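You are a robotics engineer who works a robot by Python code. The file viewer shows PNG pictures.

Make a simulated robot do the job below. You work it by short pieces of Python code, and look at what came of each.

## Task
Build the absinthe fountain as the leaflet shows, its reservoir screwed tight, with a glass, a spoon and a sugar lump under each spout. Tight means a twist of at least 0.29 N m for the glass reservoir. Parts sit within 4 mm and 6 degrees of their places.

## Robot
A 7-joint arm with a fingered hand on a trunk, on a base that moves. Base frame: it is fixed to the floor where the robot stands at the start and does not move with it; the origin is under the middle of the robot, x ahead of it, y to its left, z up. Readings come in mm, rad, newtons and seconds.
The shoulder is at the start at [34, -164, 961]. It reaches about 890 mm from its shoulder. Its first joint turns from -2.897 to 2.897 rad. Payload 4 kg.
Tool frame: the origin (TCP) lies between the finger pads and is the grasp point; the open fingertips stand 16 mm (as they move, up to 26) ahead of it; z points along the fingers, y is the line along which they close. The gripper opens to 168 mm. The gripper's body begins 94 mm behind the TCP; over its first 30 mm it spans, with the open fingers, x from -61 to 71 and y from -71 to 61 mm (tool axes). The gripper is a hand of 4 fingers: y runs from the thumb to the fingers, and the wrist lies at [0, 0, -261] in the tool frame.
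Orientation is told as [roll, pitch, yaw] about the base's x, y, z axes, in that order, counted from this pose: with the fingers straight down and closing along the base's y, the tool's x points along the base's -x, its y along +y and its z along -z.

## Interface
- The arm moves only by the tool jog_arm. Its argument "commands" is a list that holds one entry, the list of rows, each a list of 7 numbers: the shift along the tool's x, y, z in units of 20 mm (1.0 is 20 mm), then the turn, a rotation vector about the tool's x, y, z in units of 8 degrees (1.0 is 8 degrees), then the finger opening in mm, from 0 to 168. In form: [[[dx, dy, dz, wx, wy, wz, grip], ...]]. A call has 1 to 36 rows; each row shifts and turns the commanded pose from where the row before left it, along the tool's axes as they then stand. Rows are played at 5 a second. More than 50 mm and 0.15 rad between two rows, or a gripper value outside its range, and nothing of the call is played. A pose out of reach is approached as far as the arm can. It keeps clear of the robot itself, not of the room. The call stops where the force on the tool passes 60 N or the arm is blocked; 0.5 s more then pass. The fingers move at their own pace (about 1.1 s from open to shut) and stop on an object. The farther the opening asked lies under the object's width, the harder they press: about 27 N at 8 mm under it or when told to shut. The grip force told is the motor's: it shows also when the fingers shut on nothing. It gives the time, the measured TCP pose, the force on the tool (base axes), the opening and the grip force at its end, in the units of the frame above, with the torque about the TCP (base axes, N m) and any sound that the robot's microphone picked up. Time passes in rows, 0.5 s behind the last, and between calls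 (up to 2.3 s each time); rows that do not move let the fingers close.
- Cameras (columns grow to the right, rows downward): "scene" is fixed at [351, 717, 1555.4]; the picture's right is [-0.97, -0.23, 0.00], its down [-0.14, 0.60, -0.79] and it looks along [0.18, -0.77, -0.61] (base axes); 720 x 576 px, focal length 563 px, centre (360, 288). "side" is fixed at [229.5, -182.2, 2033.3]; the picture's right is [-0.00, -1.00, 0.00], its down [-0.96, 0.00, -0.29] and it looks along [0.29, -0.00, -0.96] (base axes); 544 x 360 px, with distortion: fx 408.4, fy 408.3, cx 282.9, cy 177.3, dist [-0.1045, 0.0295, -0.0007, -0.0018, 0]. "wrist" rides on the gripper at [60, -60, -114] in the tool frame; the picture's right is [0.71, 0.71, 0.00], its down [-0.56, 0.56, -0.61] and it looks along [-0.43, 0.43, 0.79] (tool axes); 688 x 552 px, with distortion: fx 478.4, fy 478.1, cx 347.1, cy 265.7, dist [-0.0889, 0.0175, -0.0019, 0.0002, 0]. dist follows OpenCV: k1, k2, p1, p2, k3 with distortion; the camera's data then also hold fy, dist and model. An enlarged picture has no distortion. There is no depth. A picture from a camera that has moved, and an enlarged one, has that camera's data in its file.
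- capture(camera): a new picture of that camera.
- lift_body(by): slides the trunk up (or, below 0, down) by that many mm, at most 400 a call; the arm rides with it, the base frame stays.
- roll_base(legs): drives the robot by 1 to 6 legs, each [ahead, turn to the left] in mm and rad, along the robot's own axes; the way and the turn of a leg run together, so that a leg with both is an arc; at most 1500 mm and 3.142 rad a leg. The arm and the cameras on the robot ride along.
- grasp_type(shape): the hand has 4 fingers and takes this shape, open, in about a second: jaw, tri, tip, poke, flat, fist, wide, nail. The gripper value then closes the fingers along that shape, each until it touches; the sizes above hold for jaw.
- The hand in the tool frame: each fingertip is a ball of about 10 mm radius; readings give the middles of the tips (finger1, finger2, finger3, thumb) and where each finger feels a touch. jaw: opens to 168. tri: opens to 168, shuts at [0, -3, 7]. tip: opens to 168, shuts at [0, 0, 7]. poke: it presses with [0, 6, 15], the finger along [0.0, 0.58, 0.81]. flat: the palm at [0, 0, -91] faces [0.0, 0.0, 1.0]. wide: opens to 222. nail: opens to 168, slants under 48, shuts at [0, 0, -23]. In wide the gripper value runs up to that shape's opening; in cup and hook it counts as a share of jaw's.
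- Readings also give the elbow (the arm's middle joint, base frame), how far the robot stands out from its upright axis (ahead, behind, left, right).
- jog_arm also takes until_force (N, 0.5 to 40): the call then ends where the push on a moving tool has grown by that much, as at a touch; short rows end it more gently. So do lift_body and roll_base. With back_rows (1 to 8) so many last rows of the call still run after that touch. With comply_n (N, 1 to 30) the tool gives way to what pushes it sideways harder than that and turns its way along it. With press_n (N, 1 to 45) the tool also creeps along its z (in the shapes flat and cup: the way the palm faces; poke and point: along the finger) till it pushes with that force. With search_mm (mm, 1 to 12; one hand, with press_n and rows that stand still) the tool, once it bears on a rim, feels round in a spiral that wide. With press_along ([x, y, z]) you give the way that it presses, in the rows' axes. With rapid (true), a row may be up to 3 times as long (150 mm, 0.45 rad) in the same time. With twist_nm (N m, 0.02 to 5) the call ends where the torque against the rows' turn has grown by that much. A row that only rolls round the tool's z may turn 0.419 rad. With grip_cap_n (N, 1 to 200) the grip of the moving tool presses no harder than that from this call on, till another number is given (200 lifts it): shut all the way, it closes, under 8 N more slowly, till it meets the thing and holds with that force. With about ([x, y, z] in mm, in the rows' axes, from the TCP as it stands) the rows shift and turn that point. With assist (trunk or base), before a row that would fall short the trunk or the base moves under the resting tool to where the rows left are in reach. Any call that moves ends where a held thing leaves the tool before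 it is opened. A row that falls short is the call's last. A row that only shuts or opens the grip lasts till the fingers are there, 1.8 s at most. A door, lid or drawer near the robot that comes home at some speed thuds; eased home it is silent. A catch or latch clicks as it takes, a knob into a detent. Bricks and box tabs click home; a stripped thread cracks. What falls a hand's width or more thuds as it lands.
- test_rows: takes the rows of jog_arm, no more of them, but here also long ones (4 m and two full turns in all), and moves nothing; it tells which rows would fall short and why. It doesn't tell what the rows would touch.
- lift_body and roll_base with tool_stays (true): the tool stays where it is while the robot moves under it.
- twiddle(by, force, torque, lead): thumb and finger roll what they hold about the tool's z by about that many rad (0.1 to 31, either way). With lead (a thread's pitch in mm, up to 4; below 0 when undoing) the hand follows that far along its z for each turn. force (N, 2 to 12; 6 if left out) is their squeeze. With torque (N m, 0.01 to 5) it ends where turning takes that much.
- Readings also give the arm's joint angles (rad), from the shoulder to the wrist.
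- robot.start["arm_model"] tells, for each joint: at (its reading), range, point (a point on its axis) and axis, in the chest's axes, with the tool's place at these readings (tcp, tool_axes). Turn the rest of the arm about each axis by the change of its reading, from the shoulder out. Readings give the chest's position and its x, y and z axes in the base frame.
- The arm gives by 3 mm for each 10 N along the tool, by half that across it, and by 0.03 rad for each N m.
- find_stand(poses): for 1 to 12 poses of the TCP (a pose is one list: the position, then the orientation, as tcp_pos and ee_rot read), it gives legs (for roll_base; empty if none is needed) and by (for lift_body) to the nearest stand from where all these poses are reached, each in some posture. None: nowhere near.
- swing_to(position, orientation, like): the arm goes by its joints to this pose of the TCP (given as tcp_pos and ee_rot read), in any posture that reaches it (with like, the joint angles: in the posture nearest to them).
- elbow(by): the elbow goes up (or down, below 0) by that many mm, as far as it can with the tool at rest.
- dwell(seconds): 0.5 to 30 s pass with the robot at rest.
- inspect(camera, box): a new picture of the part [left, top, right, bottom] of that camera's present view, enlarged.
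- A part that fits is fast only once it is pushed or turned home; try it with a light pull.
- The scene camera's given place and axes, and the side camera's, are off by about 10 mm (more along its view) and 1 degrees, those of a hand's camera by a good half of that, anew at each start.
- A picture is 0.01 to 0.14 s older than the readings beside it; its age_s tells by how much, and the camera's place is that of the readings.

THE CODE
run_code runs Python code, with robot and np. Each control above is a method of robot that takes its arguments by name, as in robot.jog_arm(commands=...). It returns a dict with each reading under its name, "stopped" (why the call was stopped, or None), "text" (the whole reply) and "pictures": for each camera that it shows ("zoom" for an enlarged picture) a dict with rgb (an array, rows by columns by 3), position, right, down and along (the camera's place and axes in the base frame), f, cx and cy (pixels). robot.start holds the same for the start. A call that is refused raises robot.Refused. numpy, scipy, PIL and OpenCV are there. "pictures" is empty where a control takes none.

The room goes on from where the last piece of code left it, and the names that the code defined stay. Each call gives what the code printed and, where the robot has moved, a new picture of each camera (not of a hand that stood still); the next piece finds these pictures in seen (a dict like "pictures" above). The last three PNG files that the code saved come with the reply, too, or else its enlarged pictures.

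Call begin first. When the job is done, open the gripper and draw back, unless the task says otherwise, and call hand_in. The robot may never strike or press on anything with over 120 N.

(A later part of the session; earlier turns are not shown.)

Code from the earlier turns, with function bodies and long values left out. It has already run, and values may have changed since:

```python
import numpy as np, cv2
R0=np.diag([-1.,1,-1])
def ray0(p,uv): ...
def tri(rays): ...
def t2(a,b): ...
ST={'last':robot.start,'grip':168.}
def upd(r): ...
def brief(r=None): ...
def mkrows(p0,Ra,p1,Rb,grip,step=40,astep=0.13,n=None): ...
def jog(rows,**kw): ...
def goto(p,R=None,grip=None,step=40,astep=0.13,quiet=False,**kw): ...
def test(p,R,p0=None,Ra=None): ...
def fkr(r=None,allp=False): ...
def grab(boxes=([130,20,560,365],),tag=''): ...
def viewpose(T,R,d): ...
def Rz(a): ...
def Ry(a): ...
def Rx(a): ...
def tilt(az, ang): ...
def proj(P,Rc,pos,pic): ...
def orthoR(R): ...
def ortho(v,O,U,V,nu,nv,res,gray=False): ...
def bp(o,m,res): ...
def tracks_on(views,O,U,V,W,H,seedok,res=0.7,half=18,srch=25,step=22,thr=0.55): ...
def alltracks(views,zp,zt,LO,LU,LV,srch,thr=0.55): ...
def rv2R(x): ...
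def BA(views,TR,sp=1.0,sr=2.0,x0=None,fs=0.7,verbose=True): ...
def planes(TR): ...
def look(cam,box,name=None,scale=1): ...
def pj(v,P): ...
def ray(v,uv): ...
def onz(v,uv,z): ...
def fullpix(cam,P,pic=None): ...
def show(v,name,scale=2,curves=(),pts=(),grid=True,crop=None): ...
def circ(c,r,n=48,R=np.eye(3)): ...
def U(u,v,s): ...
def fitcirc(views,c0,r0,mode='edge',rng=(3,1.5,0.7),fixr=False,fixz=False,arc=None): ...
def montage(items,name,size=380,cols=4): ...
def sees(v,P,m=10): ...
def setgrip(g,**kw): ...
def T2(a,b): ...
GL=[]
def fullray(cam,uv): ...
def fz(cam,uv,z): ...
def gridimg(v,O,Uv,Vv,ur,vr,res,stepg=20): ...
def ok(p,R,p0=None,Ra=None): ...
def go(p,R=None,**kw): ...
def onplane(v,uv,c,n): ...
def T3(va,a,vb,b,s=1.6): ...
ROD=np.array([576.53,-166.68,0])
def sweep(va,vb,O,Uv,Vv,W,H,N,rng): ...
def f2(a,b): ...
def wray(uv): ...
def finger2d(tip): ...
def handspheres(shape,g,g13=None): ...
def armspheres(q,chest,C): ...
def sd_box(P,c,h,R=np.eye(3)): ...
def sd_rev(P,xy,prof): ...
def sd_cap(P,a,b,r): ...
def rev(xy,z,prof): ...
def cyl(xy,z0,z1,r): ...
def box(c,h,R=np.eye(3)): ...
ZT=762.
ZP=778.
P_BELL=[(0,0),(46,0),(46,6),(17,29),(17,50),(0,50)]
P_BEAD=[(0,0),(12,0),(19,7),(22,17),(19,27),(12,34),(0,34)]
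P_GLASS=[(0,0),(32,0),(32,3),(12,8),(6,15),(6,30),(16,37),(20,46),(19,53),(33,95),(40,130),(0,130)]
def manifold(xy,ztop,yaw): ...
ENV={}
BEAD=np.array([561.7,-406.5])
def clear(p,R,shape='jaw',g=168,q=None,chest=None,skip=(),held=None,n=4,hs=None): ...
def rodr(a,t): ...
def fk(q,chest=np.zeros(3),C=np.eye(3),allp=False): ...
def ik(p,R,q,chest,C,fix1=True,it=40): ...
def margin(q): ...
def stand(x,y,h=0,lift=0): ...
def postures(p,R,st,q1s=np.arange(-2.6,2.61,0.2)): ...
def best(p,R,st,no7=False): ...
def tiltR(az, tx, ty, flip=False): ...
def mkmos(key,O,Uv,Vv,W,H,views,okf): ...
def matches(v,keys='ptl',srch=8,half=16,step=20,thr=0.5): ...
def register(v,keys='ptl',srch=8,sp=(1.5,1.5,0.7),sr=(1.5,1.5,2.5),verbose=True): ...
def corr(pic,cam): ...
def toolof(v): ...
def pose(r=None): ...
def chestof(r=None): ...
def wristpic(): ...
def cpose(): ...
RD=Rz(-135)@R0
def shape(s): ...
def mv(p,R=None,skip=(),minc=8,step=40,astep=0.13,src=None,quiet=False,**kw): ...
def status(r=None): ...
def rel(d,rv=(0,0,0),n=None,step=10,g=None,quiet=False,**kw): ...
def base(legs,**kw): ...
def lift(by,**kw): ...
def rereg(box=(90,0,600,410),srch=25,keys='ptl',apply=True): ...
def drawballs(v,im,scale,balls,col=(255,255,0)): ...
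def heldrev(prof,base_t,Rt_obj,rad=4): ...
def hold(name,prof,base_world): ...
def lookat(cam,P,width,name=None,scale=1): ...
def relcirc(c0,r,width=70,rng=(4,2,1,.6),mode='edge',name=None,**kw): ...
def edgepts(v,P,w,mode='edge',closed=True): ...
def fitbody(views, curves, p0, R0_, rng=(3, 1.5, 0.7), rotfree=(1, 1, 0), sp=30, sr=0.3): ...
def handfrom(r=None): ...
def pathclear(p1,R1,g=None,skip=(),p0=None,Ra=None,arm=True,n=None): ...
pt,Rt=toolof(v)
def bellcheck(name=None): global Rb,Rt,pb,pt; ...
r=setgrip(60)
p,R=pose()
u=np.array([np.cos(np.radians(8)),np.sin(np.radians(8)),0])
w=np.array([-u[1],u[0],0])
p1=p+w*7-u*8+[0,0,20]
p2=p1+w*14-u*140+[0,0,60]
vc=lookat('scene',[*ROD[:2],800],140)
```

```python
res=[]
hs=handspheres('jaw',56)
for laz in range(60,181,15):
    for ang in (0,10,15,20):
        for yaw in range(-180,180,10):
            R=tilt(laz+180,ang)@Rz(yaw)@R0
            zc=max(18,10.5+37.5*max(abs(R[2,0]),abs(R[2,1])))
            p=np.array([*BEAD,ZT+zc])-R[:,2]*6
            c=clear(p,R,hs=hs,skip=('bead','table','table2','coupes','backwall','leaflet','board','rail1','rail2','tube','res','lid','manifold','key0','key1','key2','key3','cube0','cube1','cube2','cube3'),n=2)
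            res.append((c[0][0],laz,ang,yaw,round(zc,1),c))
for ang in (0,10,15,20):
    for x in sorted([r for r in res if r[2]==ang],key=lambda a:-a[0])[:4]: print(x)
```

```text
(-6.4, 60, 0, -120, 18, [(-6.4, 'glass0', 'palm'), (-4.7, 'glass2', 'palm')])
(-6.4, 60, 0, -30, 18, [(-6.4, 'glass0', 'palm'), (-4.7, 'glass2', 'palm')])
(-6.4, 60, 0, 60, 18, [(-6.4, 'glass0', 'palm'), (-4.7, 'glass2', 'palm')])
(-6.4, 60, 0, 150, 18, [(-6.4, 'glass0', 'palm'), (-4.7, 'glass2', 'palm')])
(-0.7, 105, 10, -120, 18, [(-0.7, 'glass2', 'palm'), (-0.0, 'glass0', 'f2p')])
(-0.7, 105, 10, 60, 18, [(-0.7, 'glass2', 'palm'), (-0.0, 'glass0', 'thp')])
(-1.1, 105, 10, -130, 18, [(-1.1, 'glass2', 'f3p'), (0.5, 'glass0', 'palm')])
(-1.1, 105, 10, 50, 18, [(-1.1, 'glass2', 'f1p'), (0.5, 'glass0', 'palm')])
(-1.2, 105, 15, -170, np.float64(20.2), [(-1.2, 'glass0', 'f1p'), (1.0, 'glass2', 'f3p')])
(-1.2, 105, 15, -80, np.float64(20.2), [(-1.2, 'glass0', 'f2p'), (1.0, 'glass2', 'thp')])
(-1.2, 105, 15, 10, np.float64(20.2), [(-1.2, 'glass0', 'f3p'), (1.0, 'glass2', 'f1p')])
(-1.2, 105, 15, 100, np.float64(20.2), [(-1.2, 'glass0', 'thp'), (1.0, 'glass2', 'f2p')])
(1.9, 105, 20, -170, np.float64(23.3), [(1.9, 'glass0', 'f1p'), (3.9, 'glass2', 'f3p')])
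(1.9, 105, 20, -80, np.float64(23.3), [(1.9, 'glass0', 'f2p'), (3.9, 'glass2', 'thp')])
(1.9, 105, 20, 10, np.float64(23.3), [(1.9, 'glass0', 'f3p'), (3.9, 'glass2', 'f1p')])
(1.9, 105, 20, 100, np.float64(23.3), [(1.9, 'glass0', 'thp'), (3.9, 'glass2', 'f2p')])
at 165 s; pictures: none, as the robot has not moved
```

```python
mv([400,-170,1100],pose()[1],step=30)
mv([380,-330,1120],RD)
shape('jaw');setgrip(104)
base([[165,0]])
G0=GL[0][0][:2]
mv([*G0,960],RD)
v=rereg(box=(100,0,580,385),srch=12)
f=fitcirc([v],[*G0,891.7],38.85,'dark',rng=(5,3,1.5),fixz=True);print(f,toolof(v)[0]);show(v,'a.png',1.3,[circ(*f[:2])])
```

```text
t 166.6 p [ 400.14 -170.67 1101.3 ] z [ 0.55 -0.11 -0.83] F [-0.9, -0.4, -0.1] M [-0.02, -0.01, -0.01] w 58.6 gf 0.0 q [ 0.54 -1.72 -0.12  2.03  0.98  0.84  1.68] 
   clr [(49.5, 'rod', 'f1t', 0.07), (129.7, 'table', 'f3t', 0.07)]
t 168.5 p [ 379.91 -328.41 1118.1 ] z [ 0.  0. -1.] F [-0.4, 0.9, 0.1] M [-0.02, -0.01, 0.0] w 58.6 gf 0.1 q [ 0.9  -1.1  -0.01  1.66 -0.02  1.49  1.02] 
   clr [(123.5, 'rod', 'f1t', 0.5), (205.4, 'rightwall', 'shoulder', 1.0)]
base [60.3, -264.6, 0.005] None [552.0, 258.0, 267.0, 267.0]
t 174.5 p [ 651.8  -406.97  962.  ] z [ 0.  0. -1.] F [1.1, -0.4, 0.7] M [-0.03, -0.03, 0.03] w 104.0 gf 0.1 q [ 0.89 -0.86  0.47  1.57 -0.    1.1   0.77] 
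   clr [(53.9, 'glass0', 'f3t', 1.0), (63.3, 'glass1', 'f3t', 1.0)]
reg [-1.85  1.08 -0.27  0.79  0.29 -1.2 ] {'t': (42, 72)} med 0.47
WC yaw mrad 1.2 shift at rod [-0.67  0.91  0.  ]
(array([ 651.96, -406.88,  891.7 ]), np.float64(38.771200271911354), np.float64(0.08968683462514296)) [ 649.09 -404.9   961.07]
at 175 s; pictures: scene, wrist, side, a.png
```

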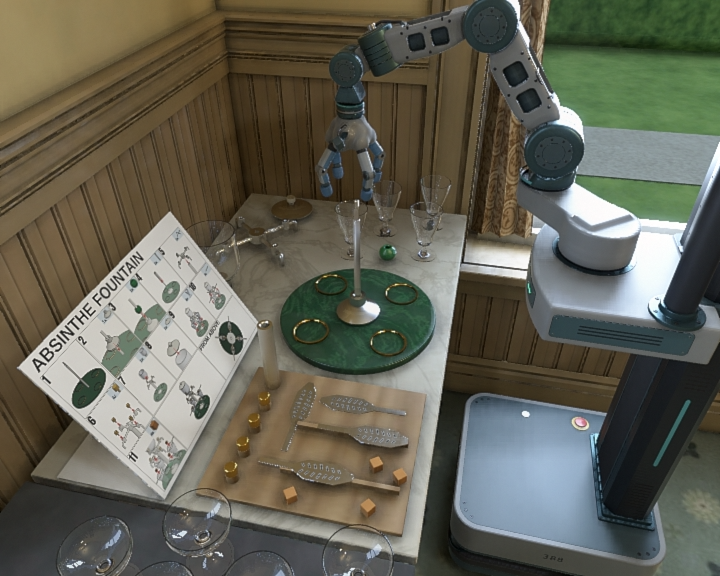

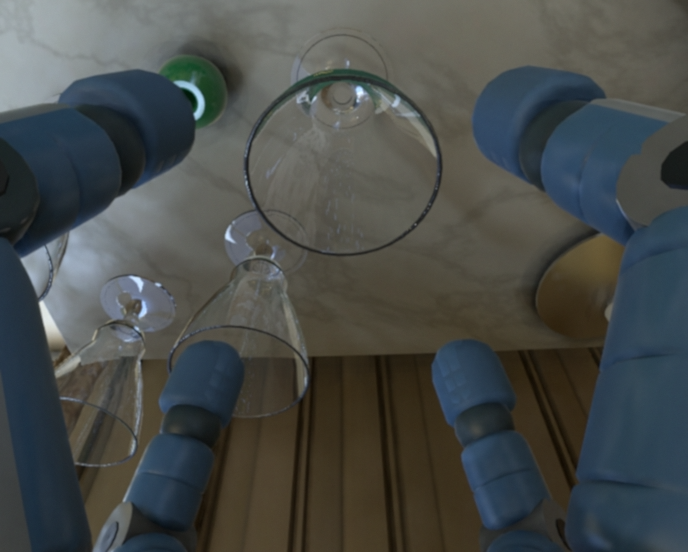

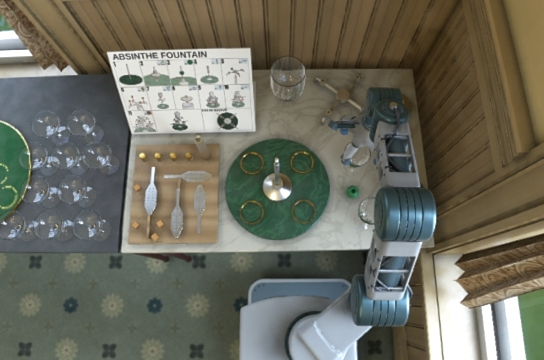

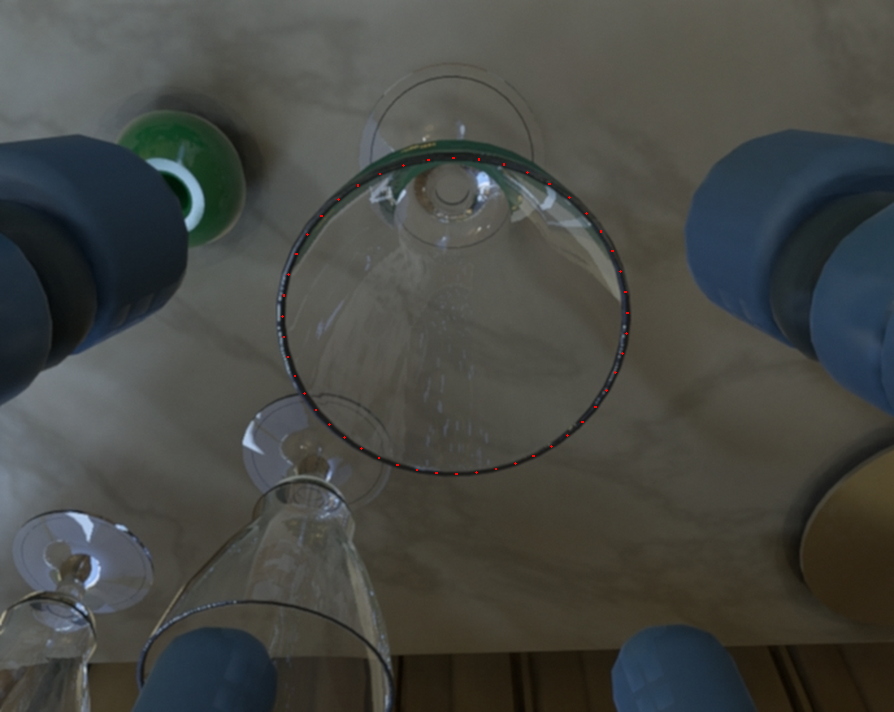

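```python
pt,Rt=toolof(v)
mv([*f[0][:2],876],RD,src=(pt,Rt),step=20,minc=5)
c,pt,Rt,e,v=relcirc([*f[0][:2],891.7],38.85,width=110,mode='dark',rng=(4,2,1.5));print(c,pt,e)
d=c-pt;d[2]=0
if np.linalg.norm(d)>0.8: rel(d,n=1,quiet=True)
setgrip(0,grip_cap_n=7);upd(robot.dwell(seconds=0.5));status();print(ST['last']['fingertips'])
rel([0,0,20],step=5);upd(robot.dwell(seconds=0.6));status()
```

```text
t 176.0 p [ 653.12 -407.    875.2 ] z [-0. -0. -1.] F [0.6, 0.0, 0.0] M [-0.02, 0.0, 0.0] w 104.0 gf 0.1 q [ 0.93 -0.9   0.64  1.62  0.    0.88  0.76] 
   clr [(10.7, 'glass0', 'f2t', 0.75), (23.9, 'glass1', 'f3d', 1.0)]
[ 651.89 -407.11  891.23] [ 651.58 -407.99  874.78] 0.21127110435455598
t 179.3 p [ 652.71 -406.1   874.3 ] z [-0. -0. -1.] F [-0.38, 0.23, 0.28] M [0.02, -0.03, 0.01] w 60.3 gf 7.5 q [ 0.93 -0.9   0.64  1.62  0.    0.88  0.76] 
    touch : [[33.3, -1.7, 4.7], [0.7, 32.4, 4.1], [-32.2, 1.0, 5.4], [-1.2, -32.5, 5.3]]
[[39.7, -1.1, 7.0], [0.3, 40.3, 6.9], [-40.1, -0.1, 7.0], [-0.1, -39.9, 6.6]]
t 180.6 p [ 653.02 -406.3   895.8 ] z [-0. -0. -1.] F [0.4, -0.6, -0.9] M [-0.01, -0.04, 0.0] w 60.3 gf 6.6 q [ 0.92 -0.9   0.6   1.61  0.    0.93  0.76] 
    touch : [[33.1, -1.3, 5.3], [1.2, 33.1, 4.6], [-33.1, 1.2, 5.1], [-1.3, -32.5, 4.8]]
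t 181.2 p [ 653.12 -406.3   896.1 ] z [-0. -0. -1.] F [-0.29, -0.06, -1.81] M [0.01, 0.02, -0.01] w 60.3 gf 7.2 q [ 0.92 -0.9   0.6   1.61  0.    0.93  0.76] 
    touch : [[33.0, -1.3, 4.6], [0.1, 32.7, 5.2], [-34.0, -0.6, 5.2], [-0.8, -32.9, 4.6]]
at 181 s; pictures: scene, wrist, side, 284_zoom.png
```

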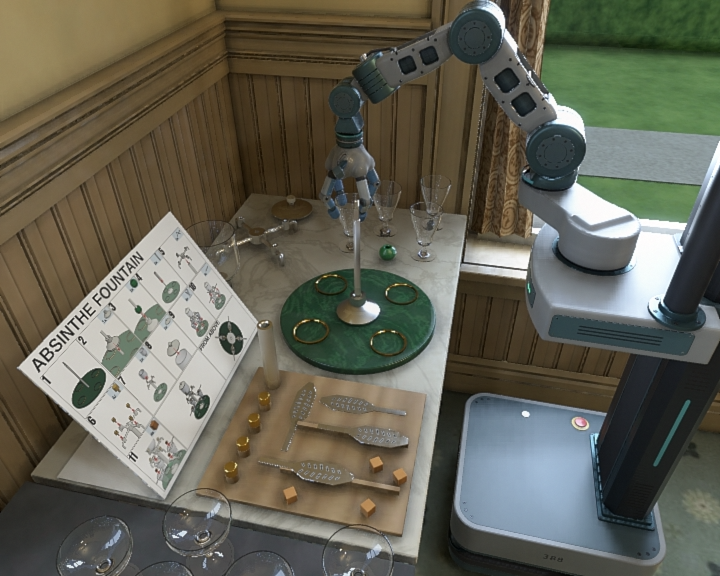

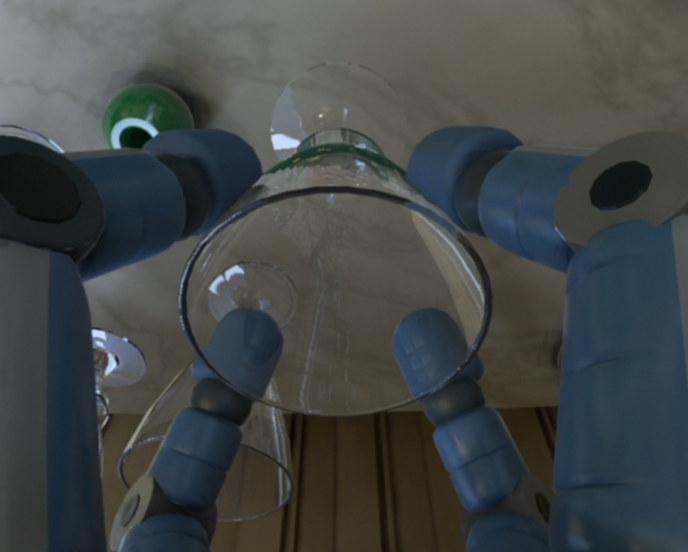

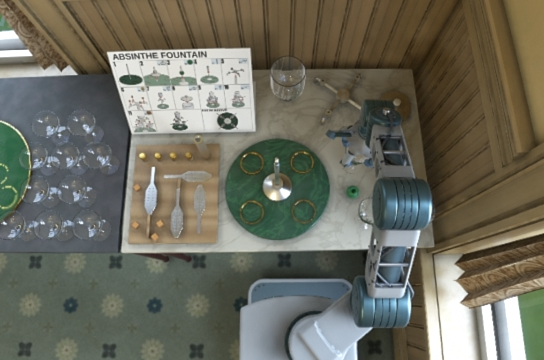

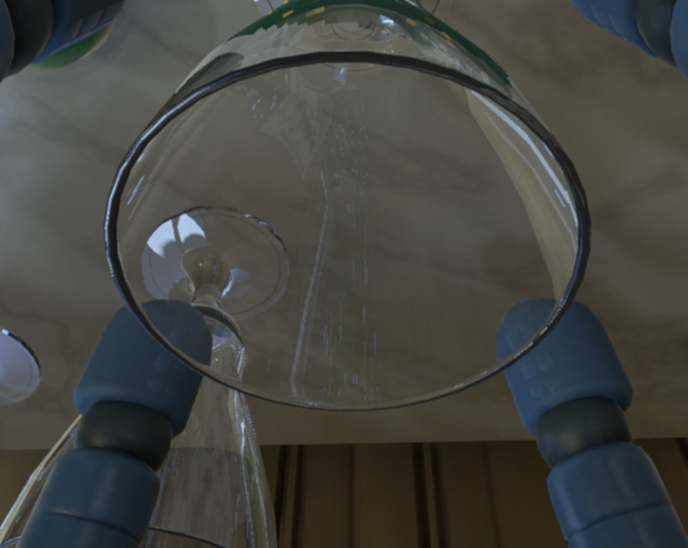

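```python
hold('glass0',P_GLASS,pose()[0]+[0,0,-113])
G0=np.array([730,-500.])
mv([*G0,890],RD,step=15,minc=5)
r=rel([0,0,-20],step=1.5,until_force=2.5)
setgrip(96);ST['held']=None;ENV['glass0']=rev(pose()[0][:2],ZT,P_GLASS)
p=pose()[0];mv([p[0],p[1],950],RD,step=20,minc=3)
c,pt,Rt,e,v=relcirc([*G0,891.7],38.85,width=130,mode='dark',rng=(5,2,1.5),fixz=True);print(c,e);G0=c[:2];ENV['glass0']=rev(G0,ZT,P_GLASS)
res=[]
for laz in range(0,91,15):
    for ang in (8,12,15):
        for yaw in range(-180,-89,10):
            R=tilt(laz+180,ang)@Rz(yaw)@R0
            zc=max(18,10.5+37.5*max(abs(R[2,0]),abs(R[2,1])))
            p=np.array([*BEAD,ZT+zc])-R[:,2]*6
            c=clear(p,R,hs=hs,skip=[k for k in ENV if not k.startswith('glass') and k not in('plate','rod')],n=2)
            res.append((c[0][0],laz,ang,yaw,round(zc,1),c))
for ang in (8,12,15):
    for x in sorted([r for r in res if r[2]==ang],key=lambda a:-a[0])[:3]: print(x)
```

```text
t 183.5 p [ 730.53 -498.91  889.3 ] z [-0.  0. -1.] F [-0.5, 0.8, -1.6] M [-0.04, -0.01, 0.01] w 60.3 gf 6.7 q [ 0.78 -0.55  0.9   1.1  -0.    1.14  0.55] 
    touch : [[33.9, -1.0, 5.0], [0.3, 32.7, 5.2], [-33.1, 0.3, 5.5], [-0.2, -33.5, 4.7]]
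   clr [(15.0, 'table', 'held', 1.0), (26.3, 'glass1', 'f3d', 0.45)]
t 186.8 p [ 729.73 -501.61  874.6 ] z [-0. -0. -1.] F [-1.1, 0.3, -1.2] M [0.02, 0.0, -0.03] w 60.9 gf 7.0 q [ 0.78 -0.54  0.92  1.11  0.    1.11  0.55] STOP: stopped in row 14: the force on the tool changed by as much as was asked; the commanded pose now lies on the row's line, as far along as the tool got
    touch : [[32.9, -0.3, 4.9], [1.0, 33.4, 5.9], [-32.2, -0.7, 5.0], [0.1, -32.2, 5.1]]
    stopped in row 14 : the force on the tool changed by as much as was asked; the commanded pose now lies on the row's line, as far along as the tool got
t 189.2 p [ 730.73 -500.11  949.5 ] z [-0.  0. -1.] F [0.8, 0.8, -0.2] M [0.01, -0.01, -0.03] w 96.3 gf 0.1 q [ 0.74 -0.49  0.81  1.05 -0.    1.28  0.55] 
   clr [(7.0, 'glass0', 'f3t', 0.29), (44.1, 'glass1', 'f3d', 0.14)]
[ 729.53 -502.2   891.7 ] 0.1259584181227844
(12.1, 30, 8, -100, 18, [(12.1, 'glass2', 'palm'), (17.6, 'plate', 'f1t')])
(11.8, 15, 8, -100, 18, [(11.8, 'glass2', 'palm'), (18.6, 'plate', 'f1t')])
(11.7, 30, 8, -120, 18, [(11.7, 'glass2', 'palm'), (21.8, 'plate', 'f1d')])
(19.8, 30, 12, -120, 18, [(19.8, 'plate', 'f1d'), (20.0, 'glass2', 'palm')])
(19.7, 15, 12, -120, 18, [(19.7, 'glass2', 'palm'), (21.3, 'plate', 'f1d')])
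(18.7, 0, 12, -110, 18, [(18.7, 'glass2', 'palm'), (20.5, 'plate', 'f1t')])
(23.0, 0, 15, -120, np.float64(18.9), [(23.0, 'plate', 'f1d'), (24.4, 'glass2', 'palm')])
(20.8, 0, 15, -110, np.float64(19.6), [(20.8, 'plate', 'f1t'), (24.1, 'glass2', 'thp')])
(20.3, 15, 15, -120, 18, [(20.3, 'plate', 'f1d'), (25.9, 'glass2', 'palm')])
at 189 s; pictures: scene, wrist, side, 297_zoom.png
```

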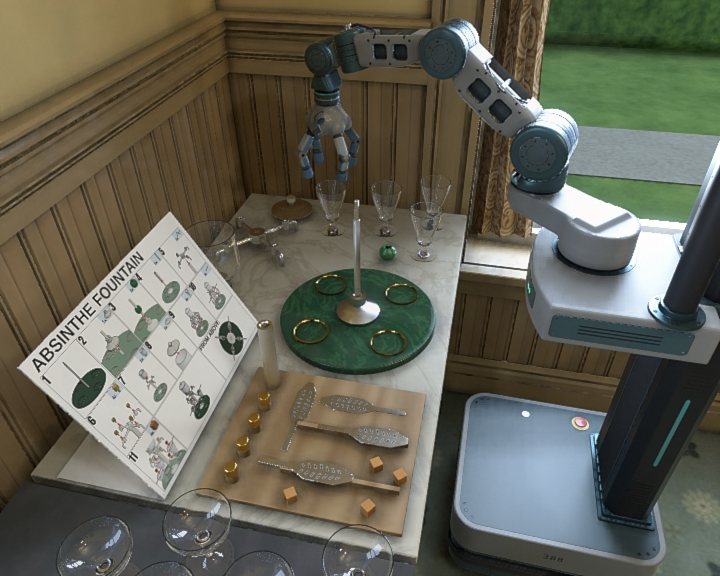

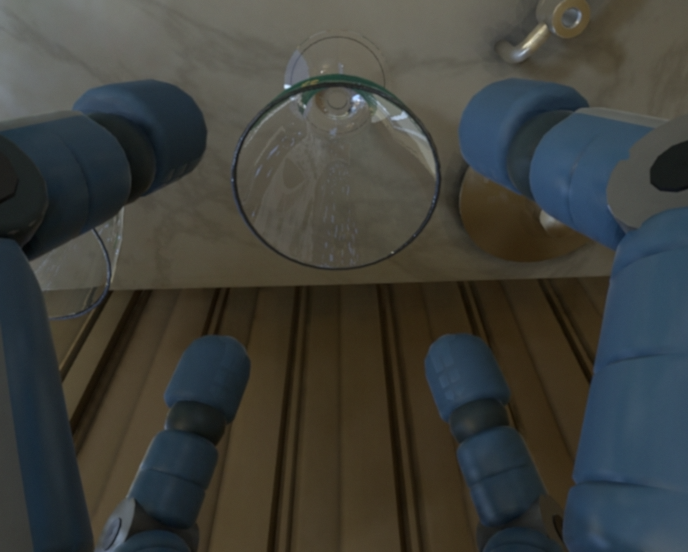

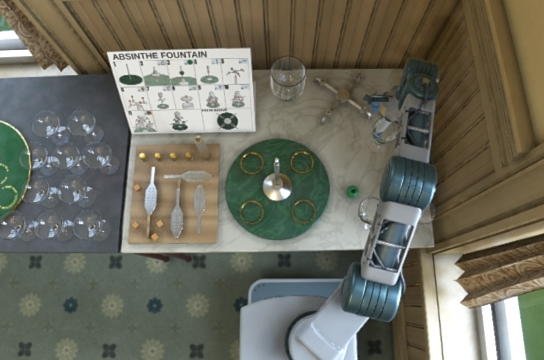

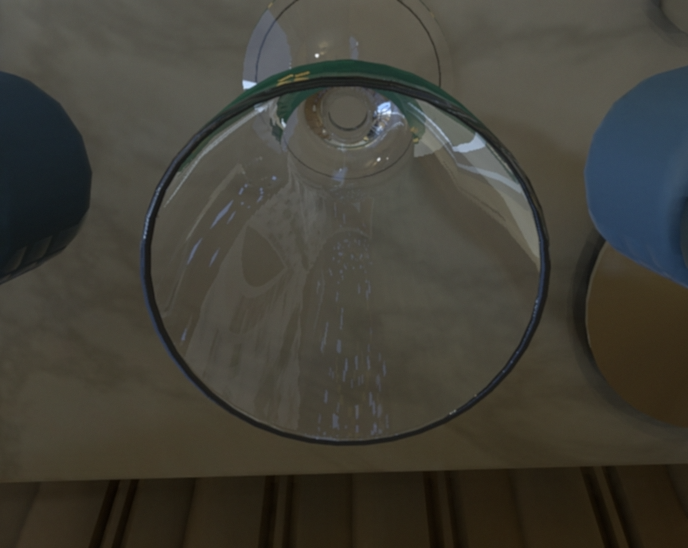

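```python
RBD=tilt(200,12)@Rz(-120)@R0
pg=np.array([*BEAD,ZT+18])-RBD[:,2]*6
setgrip(58)
mv([680,-420,990],RD)
mv(pg-RBD[:,2]*170+[10,5,0],RBD)
mv(pg-RBD[:,2]*40,RBD,step=25)
v=lookat('wrist',[*BEAD,785],80);pt,Rt=toolof(v)
C_BEAD=[(circ([0,0,34],11.8,60),'edge',True),(circ([0,0,34],8.4,50),'edge',True)]
pb,Rb,e=fitbody([v],C_BEAD,[*BEAD,ZT],np.eye(3),rng=(2.5,1,.5),rotfree=(0,0,0),sp=2);print(pb,e,pt)
im=show(v,None,1.4,[pb+c[0] for c in C_BEAD]);drawballs(v,im,1.4,[(pb+[0,0,17],22)]);im.save('a.png')
```

```text
t 192.1 p [ 679.83 -419.67  989.5 ] z [ 0.  0. -1.] F [0.5, -0.2, 0.3] M [0.04, 0.01, -0.01] w 56.6 gf 0.1 q [ 0.78 -0.7   0.5   1.43  0.    1.22  0.7 ] 
   clr [(44.7, 'glass0', 'f1t', 0.11), (75.7, 'glass1', 'f3t', 0.22)]
t 193.2 p [ 606.3  -390.65  952.3 ] z [-0.19 -0.08 -0.98] F [0.6, 0.4, 0.5] M [0.02, 0.04, -0.03] w 56.6 gf 0.0 q [ 0.82 -0.89  0.48  1.61  0.19  1.25  0.42] 
   clr [(77.9, 'glass0', 'f2t', 0.38), (79.1, 'glass1', 'f3t', 1.0)]
t 195.0 p [ 569.61 -402.1   825.6 ] z [-0.2  -0.07 -0.98] F [-1.1, 1.1, -0.8] M [-0.02, 0.01, 0.0] w 56.4 gf 0.1 q [ 0.93 -0.99  0.69  1.79  0.09  0.86  0.53] 
   clr [(22.5, 'glass2', 'f3p', 1.0), (23.8, 'bead', 'f1t', 1.0)]
[ 560.63 -405.44  763.33] 0.05455062849226095 [ 567.77 -401.68  825.53]
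at 195 s; pictures: scene, wrist, side, a.png
```

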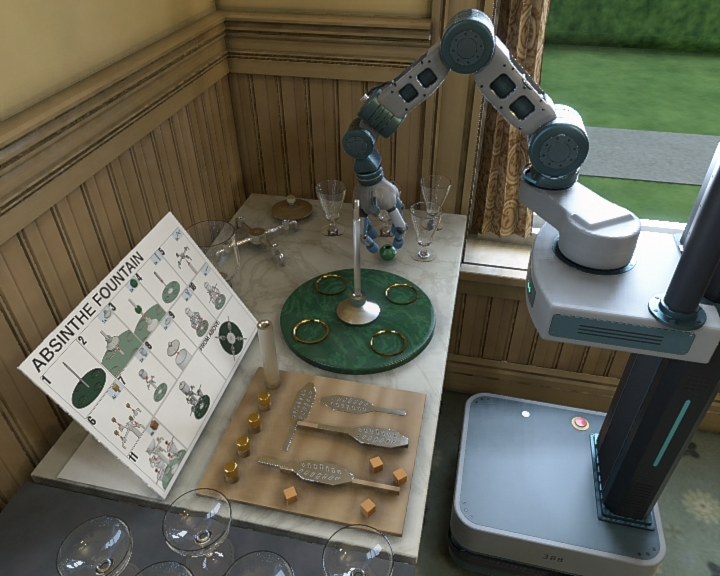

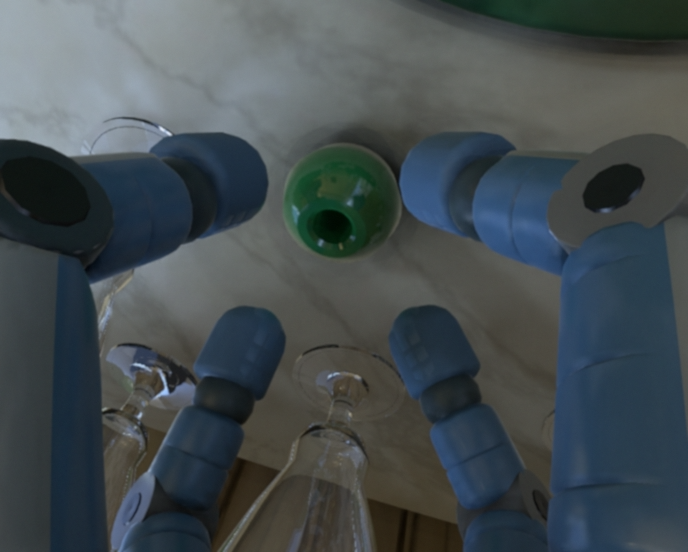

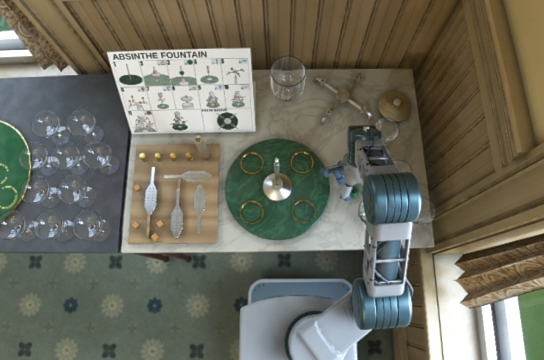

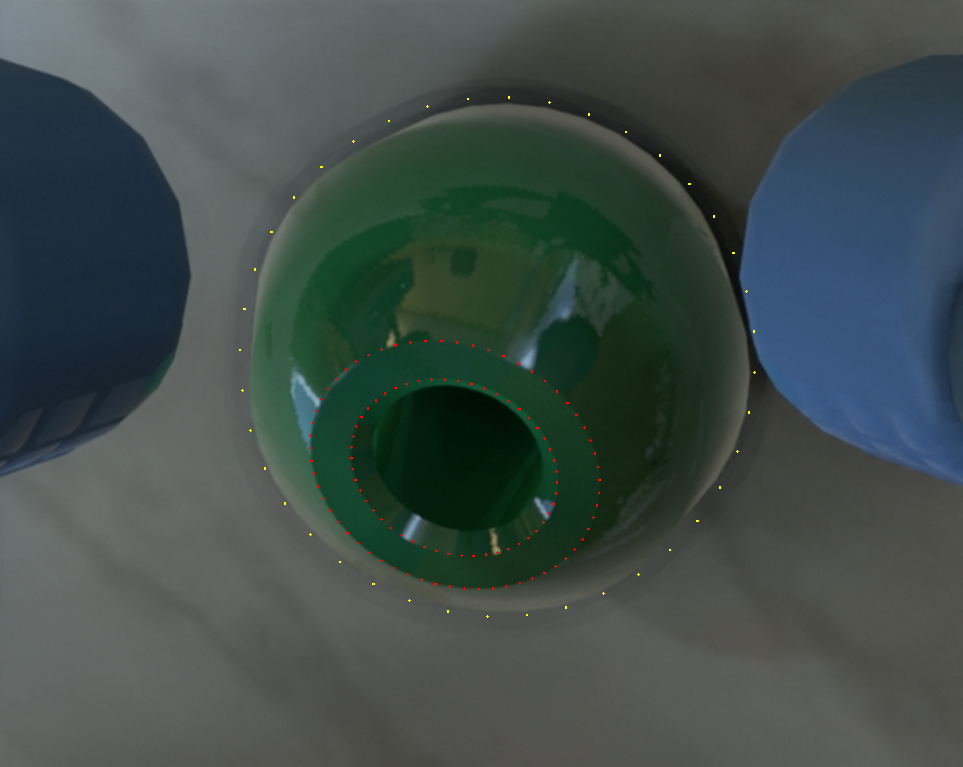

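```python
d=(pb+[0,0,17.3])-(pt+Rt[:,2]*6.5);print(d)
r=rel(d,step=6,until_force=4)
setgrip(0,grip_cap_n=8);upd(robot.dwell(seconds=0.5));status();print(ST['last']['fingertips'])
p,R=pose();hold('bead',P_BEAD,p+R[:,2]*6.5-[0,0,17])
rel([2,1,15],step=5);upd(robot.dwell(seconds=0.6));status()
v=lookat('wrist',pose()[0],80);pt,Rt=toolof(v)
pb,Rb,e=fitbody([v],C_BEAD,pt+Rt[:,2]*6.5-[0,0,17],np.eye(3),rng=(2.5,1,.5),sp=2);print(pb,np.degrees(Rb[:2,2]),e,Rt.T@(pb+Rb[:,2]*17-pt))
show(v,'a.png',1.2,[pb+c[0]@Rb.T for c in C_BEAD])
```

```text
[ -5.84  -3.28 -38.55]
t 196.9 p [ 565.11 -405.7   786.1 ] z [-0.2  -0.07 -0.98] F [-0.6, 0.4, -0.5] M [0.01, 0.0, 0.04] w 56.4 gf 0.0 q [ 0.93 -0.98  0.78  1.8   0.09  0.76  0.53] 
t 198.9 p [ 565.31 -405.6   786.1 ] z [-0.2  -0.07 -0.98] F [-0.4, 0.12, -0.07] M [0.0, 0.0, -0.04] w 37.4 gf 7.9 q [ 0.93 -0.98  0.78  1.8   0.09  0.76  0.53] 
    touch : [[21.2, 1.4, 4.7], [-0.3, 22.9, 6.2], [-22.1, -0.4, 7.6], [0.4, -20.4, 8.1]]
[[28.4, 0.0, 6.3], [-0.2, 29.6, 6.3], [-28.5, 0.7, 6.3], [0.3, -27.7, 6.3]]
t 200.1 p [ 565.21 -404.3   801.1 ] z [-0.2  -0.07 -0.98] F [0.3, 0.4, -0.9] M [-0.03, 0.04, -0.02] w 37.4 gf 8.7 q [ 0.93 -0.97  0.74  1.8   0.09  0.8   0.53] 
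    touch : [[21.1, 1.3, 5.8], [-0.8, 23.1, 6.2], [-22.1, -0.4, 7.0], [0.0, -20.3, 7.4]]
t 200.7 p [ 565.21 -404.3   801.  ] z [-0.2  -0.07 -0.98] F [-0.19, 0.4, -1.07] M [0.03, -0.01, 0.0] w 37.4 gf 8.7 q [ 0.93 -0.97  0.74  1.8   0.09  0.8   0.53] 
    touch : [[20.3, 1.2, 5.5], [-1.4, 22.9, 6.1], [-21.8, -0.3, 7.4], [-0.1, -20.1, 8.0]]
[ 564.63 -405.9   777.97] [-0.22 -0.37] 0.047585199660241814 [0.42 0.21 6.6 ]
at 201 s; pictures: scene, wrist, side, a.png
```

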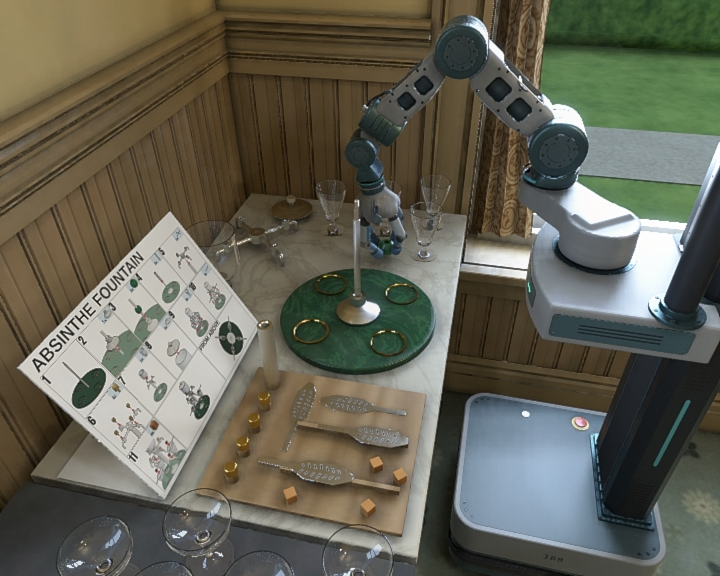

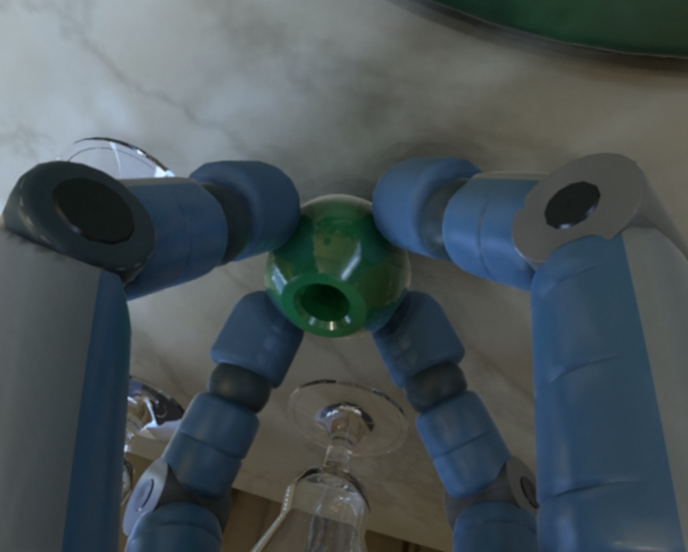

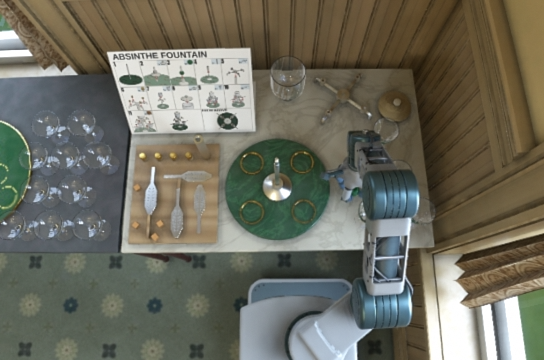

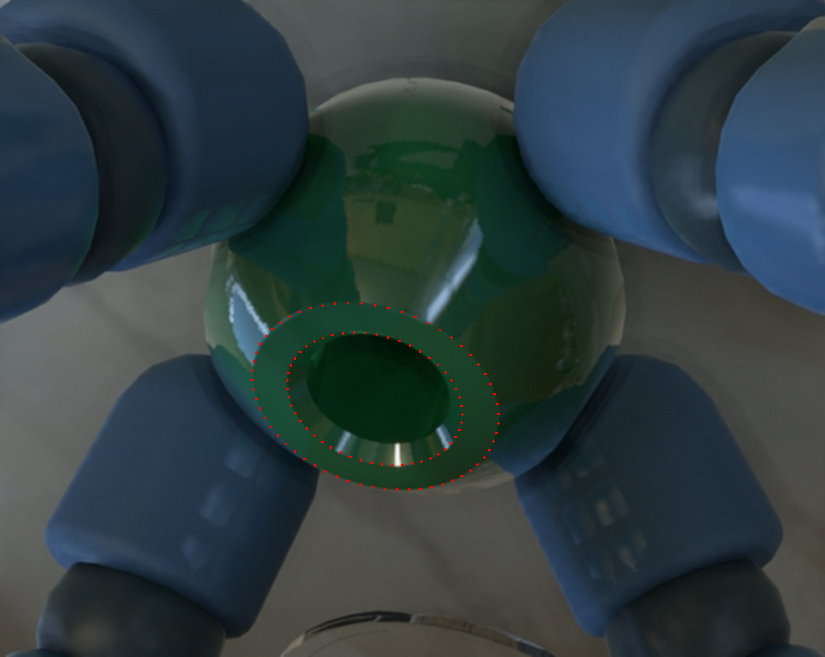

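```python
PUT=np.array([422,-328.]);p,R=pose()
opts=[]
for yw in range(-20,81,10):
    R1=Rz(yw)@R;p1=np.array([*PUT,ZT+17])-R1[:,2]*6.6
    c=min(clear(p1+[0,0,dz],R1,'jaw',58,skip=('table',),n=1)[0] for dz in (0,30,60,90))
    opts.append((c,yw,best(p1,R1,chestof())[1]))
print(opts)
yw=max(opts)[1];R1=Rz(yw)@R;p1=np.array([*PUT,ZT+17])-R1[:,2]*6.6
mv(p+[30,15,150],R,step=25)
mv(p1+[0,0,165],R1,step=30)
mv(p1+[0,0,10],R1,step=25,minc=3)
r=rel([0,0,-15],step=1.5,until_force=2.5)
setgrip(58);ST['held']=None;p=pose()[0];ENV['bead']=rev(p+R1[:,2]*6.6,ZT,P_BEAD)
mv(p-R1[:,2]*40,R1,step=15,minc=2)
mv([p[0],p[1],1000],R1,step=30)
```

```text
[((-0.1, 'plate', 'f1t'), -20, np.float64(0.55)), ((-0.5, 'plate', 'f1t'), -10, np.float64(0.58)), ((0.4, 'plate', 'f1t'), 0, np.float64(0.57)), ((2.8, 'plate', 'f1t'), 10, np.float64(0.53)), ((6.8, 'plate', 'f1t'), 20, np.float64(0.52)), ((12.2, 'plate', 'f1d'), 30, np.float64(0.49)), ((8.9, 'plate', 'f2t'), 40, np.float64(0.47)), ((4.6, 'plate', 'f2t'), 50, np.float64(0.47)), ((1.9, 'plate', 'f2t'), 60, np.float64(0.46)), ((0.8, 'plate', 'f2t'), 70, np.float64(0.42)), ((0.9, 'plate', 'f2t'), 80, np.float64(0.38))]
t 202.5 p [ 596.8  -390.06  953.5 ] z [-0.2  -0.07 -0.98] F [-0.4, 0.7, -1.2] M [0.04, 0.01, -0.02] w 37.6 gf 8.4 q [ 0.83 -0.89  0.45  1.66  0.17  1.23  0.45] 
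    touch : [[20.5, 1.1, 5.5], [-0.4, 23.2, 5.9], [-20.4, -0.3, 7.4], [0.5, -19.8, 8.0]]
   clr [(23.1, 'glass2', 'f3p', 0.15), (27.2, 'table', 'held', 0.08)]
t 204.4 p [ 420.42 -327.97  948.1 ] z [-0.14 -0.16 -0.98] F [-0.3, 0.6, -1.6] M [0.0, 0.03, 0.0] w 37.5 gf 7.7 q [ 0.93 -1.42 -0.06  2.35  0.15  1.04  0.38] 
    touch : [[20.0, 0.7, 4.1], [-0.9, 22.8, 6.2], [-21.1, 0.2, 6.6], [-0.1, -20.0, 6.9]]
   clr [(50.2, 'glass2', 'held', 0.5), (85.5, 'rod', 'cam', 0.19)]
t 206.3 p [ 424.22 -326.17  794.8 ] z [-0.14 -0.16 -0.98] F [0.1, 0.3, -0.9] M [-0.02, -0.02, 0.01] w 37.4 gf 7.7 q [ 0.99 -1.47  0.5   2.35  0.09  0.49  0.45] 
    touch : [[20.8, 0.8, 5.5], [-0.9, 23.0, 5.7], [-20.7, -0.1, 7.1], [-0.5, -20.1, 8.0]]
   clr [(10.1, 'table', 'held', 1.0), (22.3, 'plate', 'f1t', 1.0)]
t 208.8 p [ 423.72 -326.47  785.8 ] z [-0.14 -0.16 -0.98] F [1.0, 1.0, 1.1] M [-0.02, 0.03, 0.01] w 37.6 gf 7.9 q [ 0.99 -1.47  0.53  2.35  0.09  0.46  0.45] STOP: stopped in row 10: the force on the tool changed by as much as was asked; the commanded pose now lies on the row's line, as far along as the tool got
    touch : [[21.7, 1.0, 4.9], [-0.3, 22.4, 5.7], [-20.7, -0.2, 6.7], [-0.5, -20.6, 6.9]]
    stopped in row 10 : the force on the tool changed by as much as was asked; the commanded pose now lies on the row's line, as far along as the tool got
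t 210.8 p [ 430.01 -318.86  825.4 ] z [-0.13 -0.17 -0.98] F [-0.9, 0.7, 0.1] M [0.03, 0.0, 0.01] w 58.2 gf 0.1 q [ 0.97 -1.46  0.39  2.36  0.1   0.59  0.46] 
   clr [(7.8, 'bead', 'f3t', 0.25), (11.4, 'table', 'f2t', 0.25)]
t 212.8 p [ 423.82 -328.07  998.5 ] z [-0.14 -0.16 -0.98] F [-0.2, 0.4, 0.1] M [0.01, -0.01, 0.01] w 58.2 gf 0.1 q [ 0.95 -1.45 -0.14  2.23  0.21  1.24  0.32] 
   clr [(22.0, 'glass2', 'f3p', 0.07), (34.7, 'bead', 'f3t', 0.07)]
at 213 s; pictures: scene, wrist, side
```

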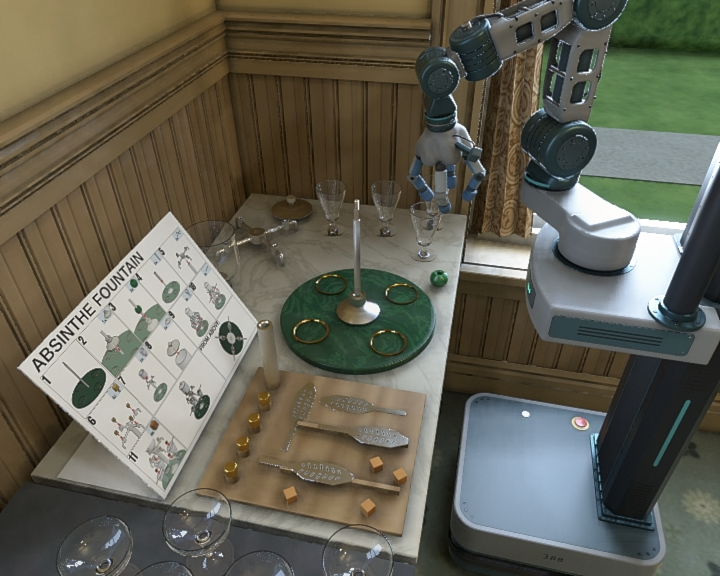

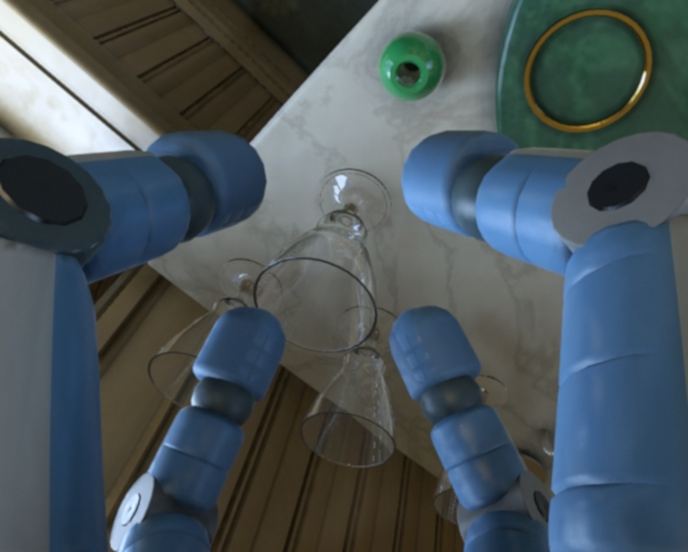

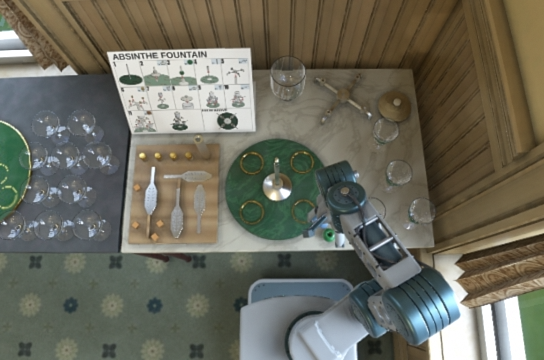

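```python
base([[-180,0]])
shape('tip');setgrip(60)
RB=tiltR(0,33,-12.5)
mv([395,-328,930],RB)
v=rereg(box=(100,0,580,385),srch=12)
pb,Rb,e=fitbody([v],C_BEAD,[421.5,-327,ZT],np.eye(3),rng=(4,2,1,.5),rotfree=(0,0,0),sp=2);print(pb,e)
setgrip(56)
pg=np.array([pb[0],pb[1],ZT+19])-RB[:,2]*6.3
mv(pg-RB[:,2]*35,RB,step=25,minc=5)
v=lookat('wrist',pb+[0,0,25],80);pt,Rt=toolof(v)
pb,Rb,e=fitbody([v],C_BEAD,[pb[0],pb[1],ZT],np.eye(3),rng=(3,2,1,.5),rotfree=(0,0,0),sp=2);print(pb,e,pt)
im=show(v,None,1.4,[pb+c[0] for c in C_BEAD]);drawballs(v,im,1.4,[(pb+[0,0,17],21.5)]);im.save('a.png')
```

```text
base [-114.9, -267.7, 0.005] None [447.0, 255.0, 267.0, 267.0]
t 220.9 p [ 395.52 -325.9   930.8 ] z [ 0.54 -0.18 -0.82] F [-0.7, 0.9, 0.0] M [0.0, 0.04, 0.02] w 59.3 gf 0.1 q [ 0.77 -1.43 -0.04  2.58  0.51  0.2   1.97] 
   clr [(70.0, 'glass2', 'f2t', 1.0), (115.0, 'bead', 'tht', 1.0)]
reg [ 0.68 -0.15  0.49 -0.94 -0.13 -0.61] {'t': (58, 79)} med 0.27
WC yaw mrad 0.6 shift at rod [0.07 0.55 0.  ]
[ 418.6  -319.87  781.51] 0.22823889885980023
t 223.1 p [ 395.65 -313.95  814.9 ] z [ 0.55 -0.18 -0.82] F [-0.7, -0.7, -0.3] M [0.03, 0.01, -0.01] w 54.3 gf 0.0 q [ 0.75 -1.48  0.49  2.56  0.54 -0.2   2.27] 
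   clr [(19.1, 'bead', 'f2t', 1.0), (28.8, 'table', 'tht', 1.0)]
[ 418.8  -317.79  767.74] 0.18017696435043226 [ 393.55 -314.31  814.82]
at 223 s; pictures: scene, wrist, side, a.png
```

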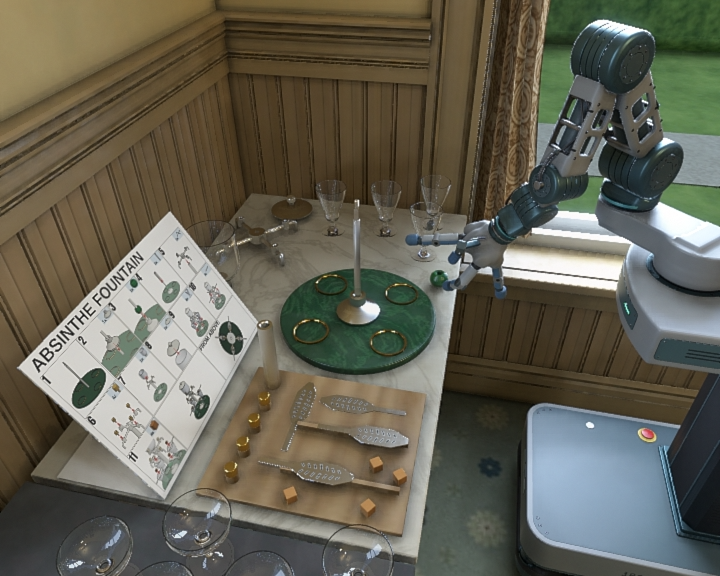

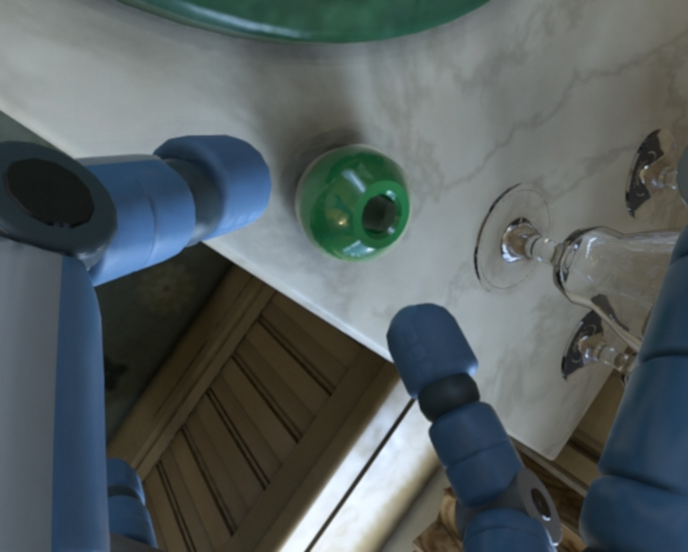

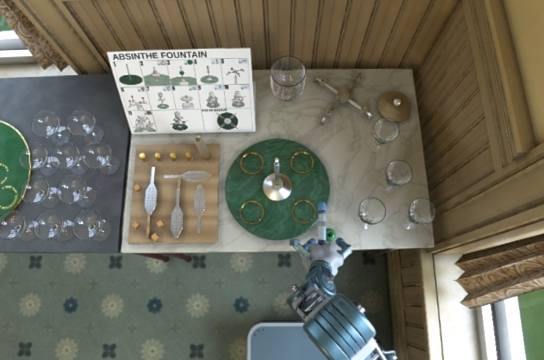

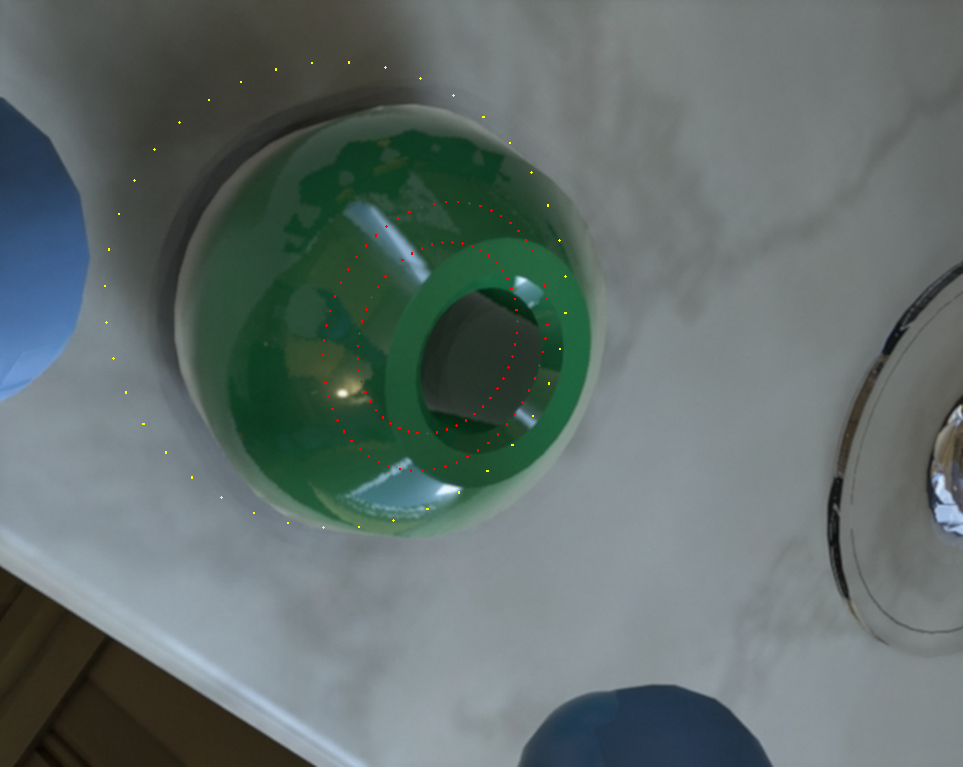

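```python
c0=onz(v,U(488,362,1.4),796);print(c0)
pb,Rb,e=fitbody([v],C_BEAD,[c0[0],c0[1],ZT],np.eye(3),rng=(1,.7,.4),rotfree=(0,0,0),sp=1);print(pb,e,pt)
assert abs(pb[2]-ZT)<3
ENV['bead']=rev(pb,ZT,P_BEAD)
d=(pb+[0,0,19])-(pt+Rt[:,2]*6.3);dz=Rt[:,2]*(d@Rt[:,2]);print(d-dz,dz)
rel(d-dz,step=5,quiet=True);r=rel(dz,step=6,until_force=3)
v=lookat('wrist',pb+[0,0,25],80);pt,Rt=toolof(v)
pb,Rb,e=fitbody([v],C_BEAD,pb,np.eye(3),rng=(2,1,.5),rotfree=(0,0,0),sp=1);print(pb,e,(pb+[0,0,19])-(pt+Rt[:,2]*6.3))
im=show(v,None,1.4,[pb+c[0] for c in C_BEAD]);drawballs(v,im,1.4,[(pb+[0,0,17],21.5)]);im.save('a.png')
```

```text
[ 421.96 -328.05  796.  ]
[ 421.8  -328.05  762.67] 0.04967428024766074 [ 393.55 -314.31  814.82]
[ 3.62 -5.5   3.66] [ 21.18  -7.09 -31.65]
t 225.8 p [ 419.36 -325.44  786.8 ] z [ 0.55 -0.18 -0.82] F [0.2, -0.1, -1.0] M [0.01, 0.02, -0.03] w 54.3 gf 0.0 q [ 0.78 -1.38  0.63  2.44  0.5  -0.29  2.18] 
[ 421.28 -327.75  761.96] 0.06370388963770052 [ 0.35 -0.59 -0.28]
at 226 s; pictures: scene, wrist, side, a.png
```

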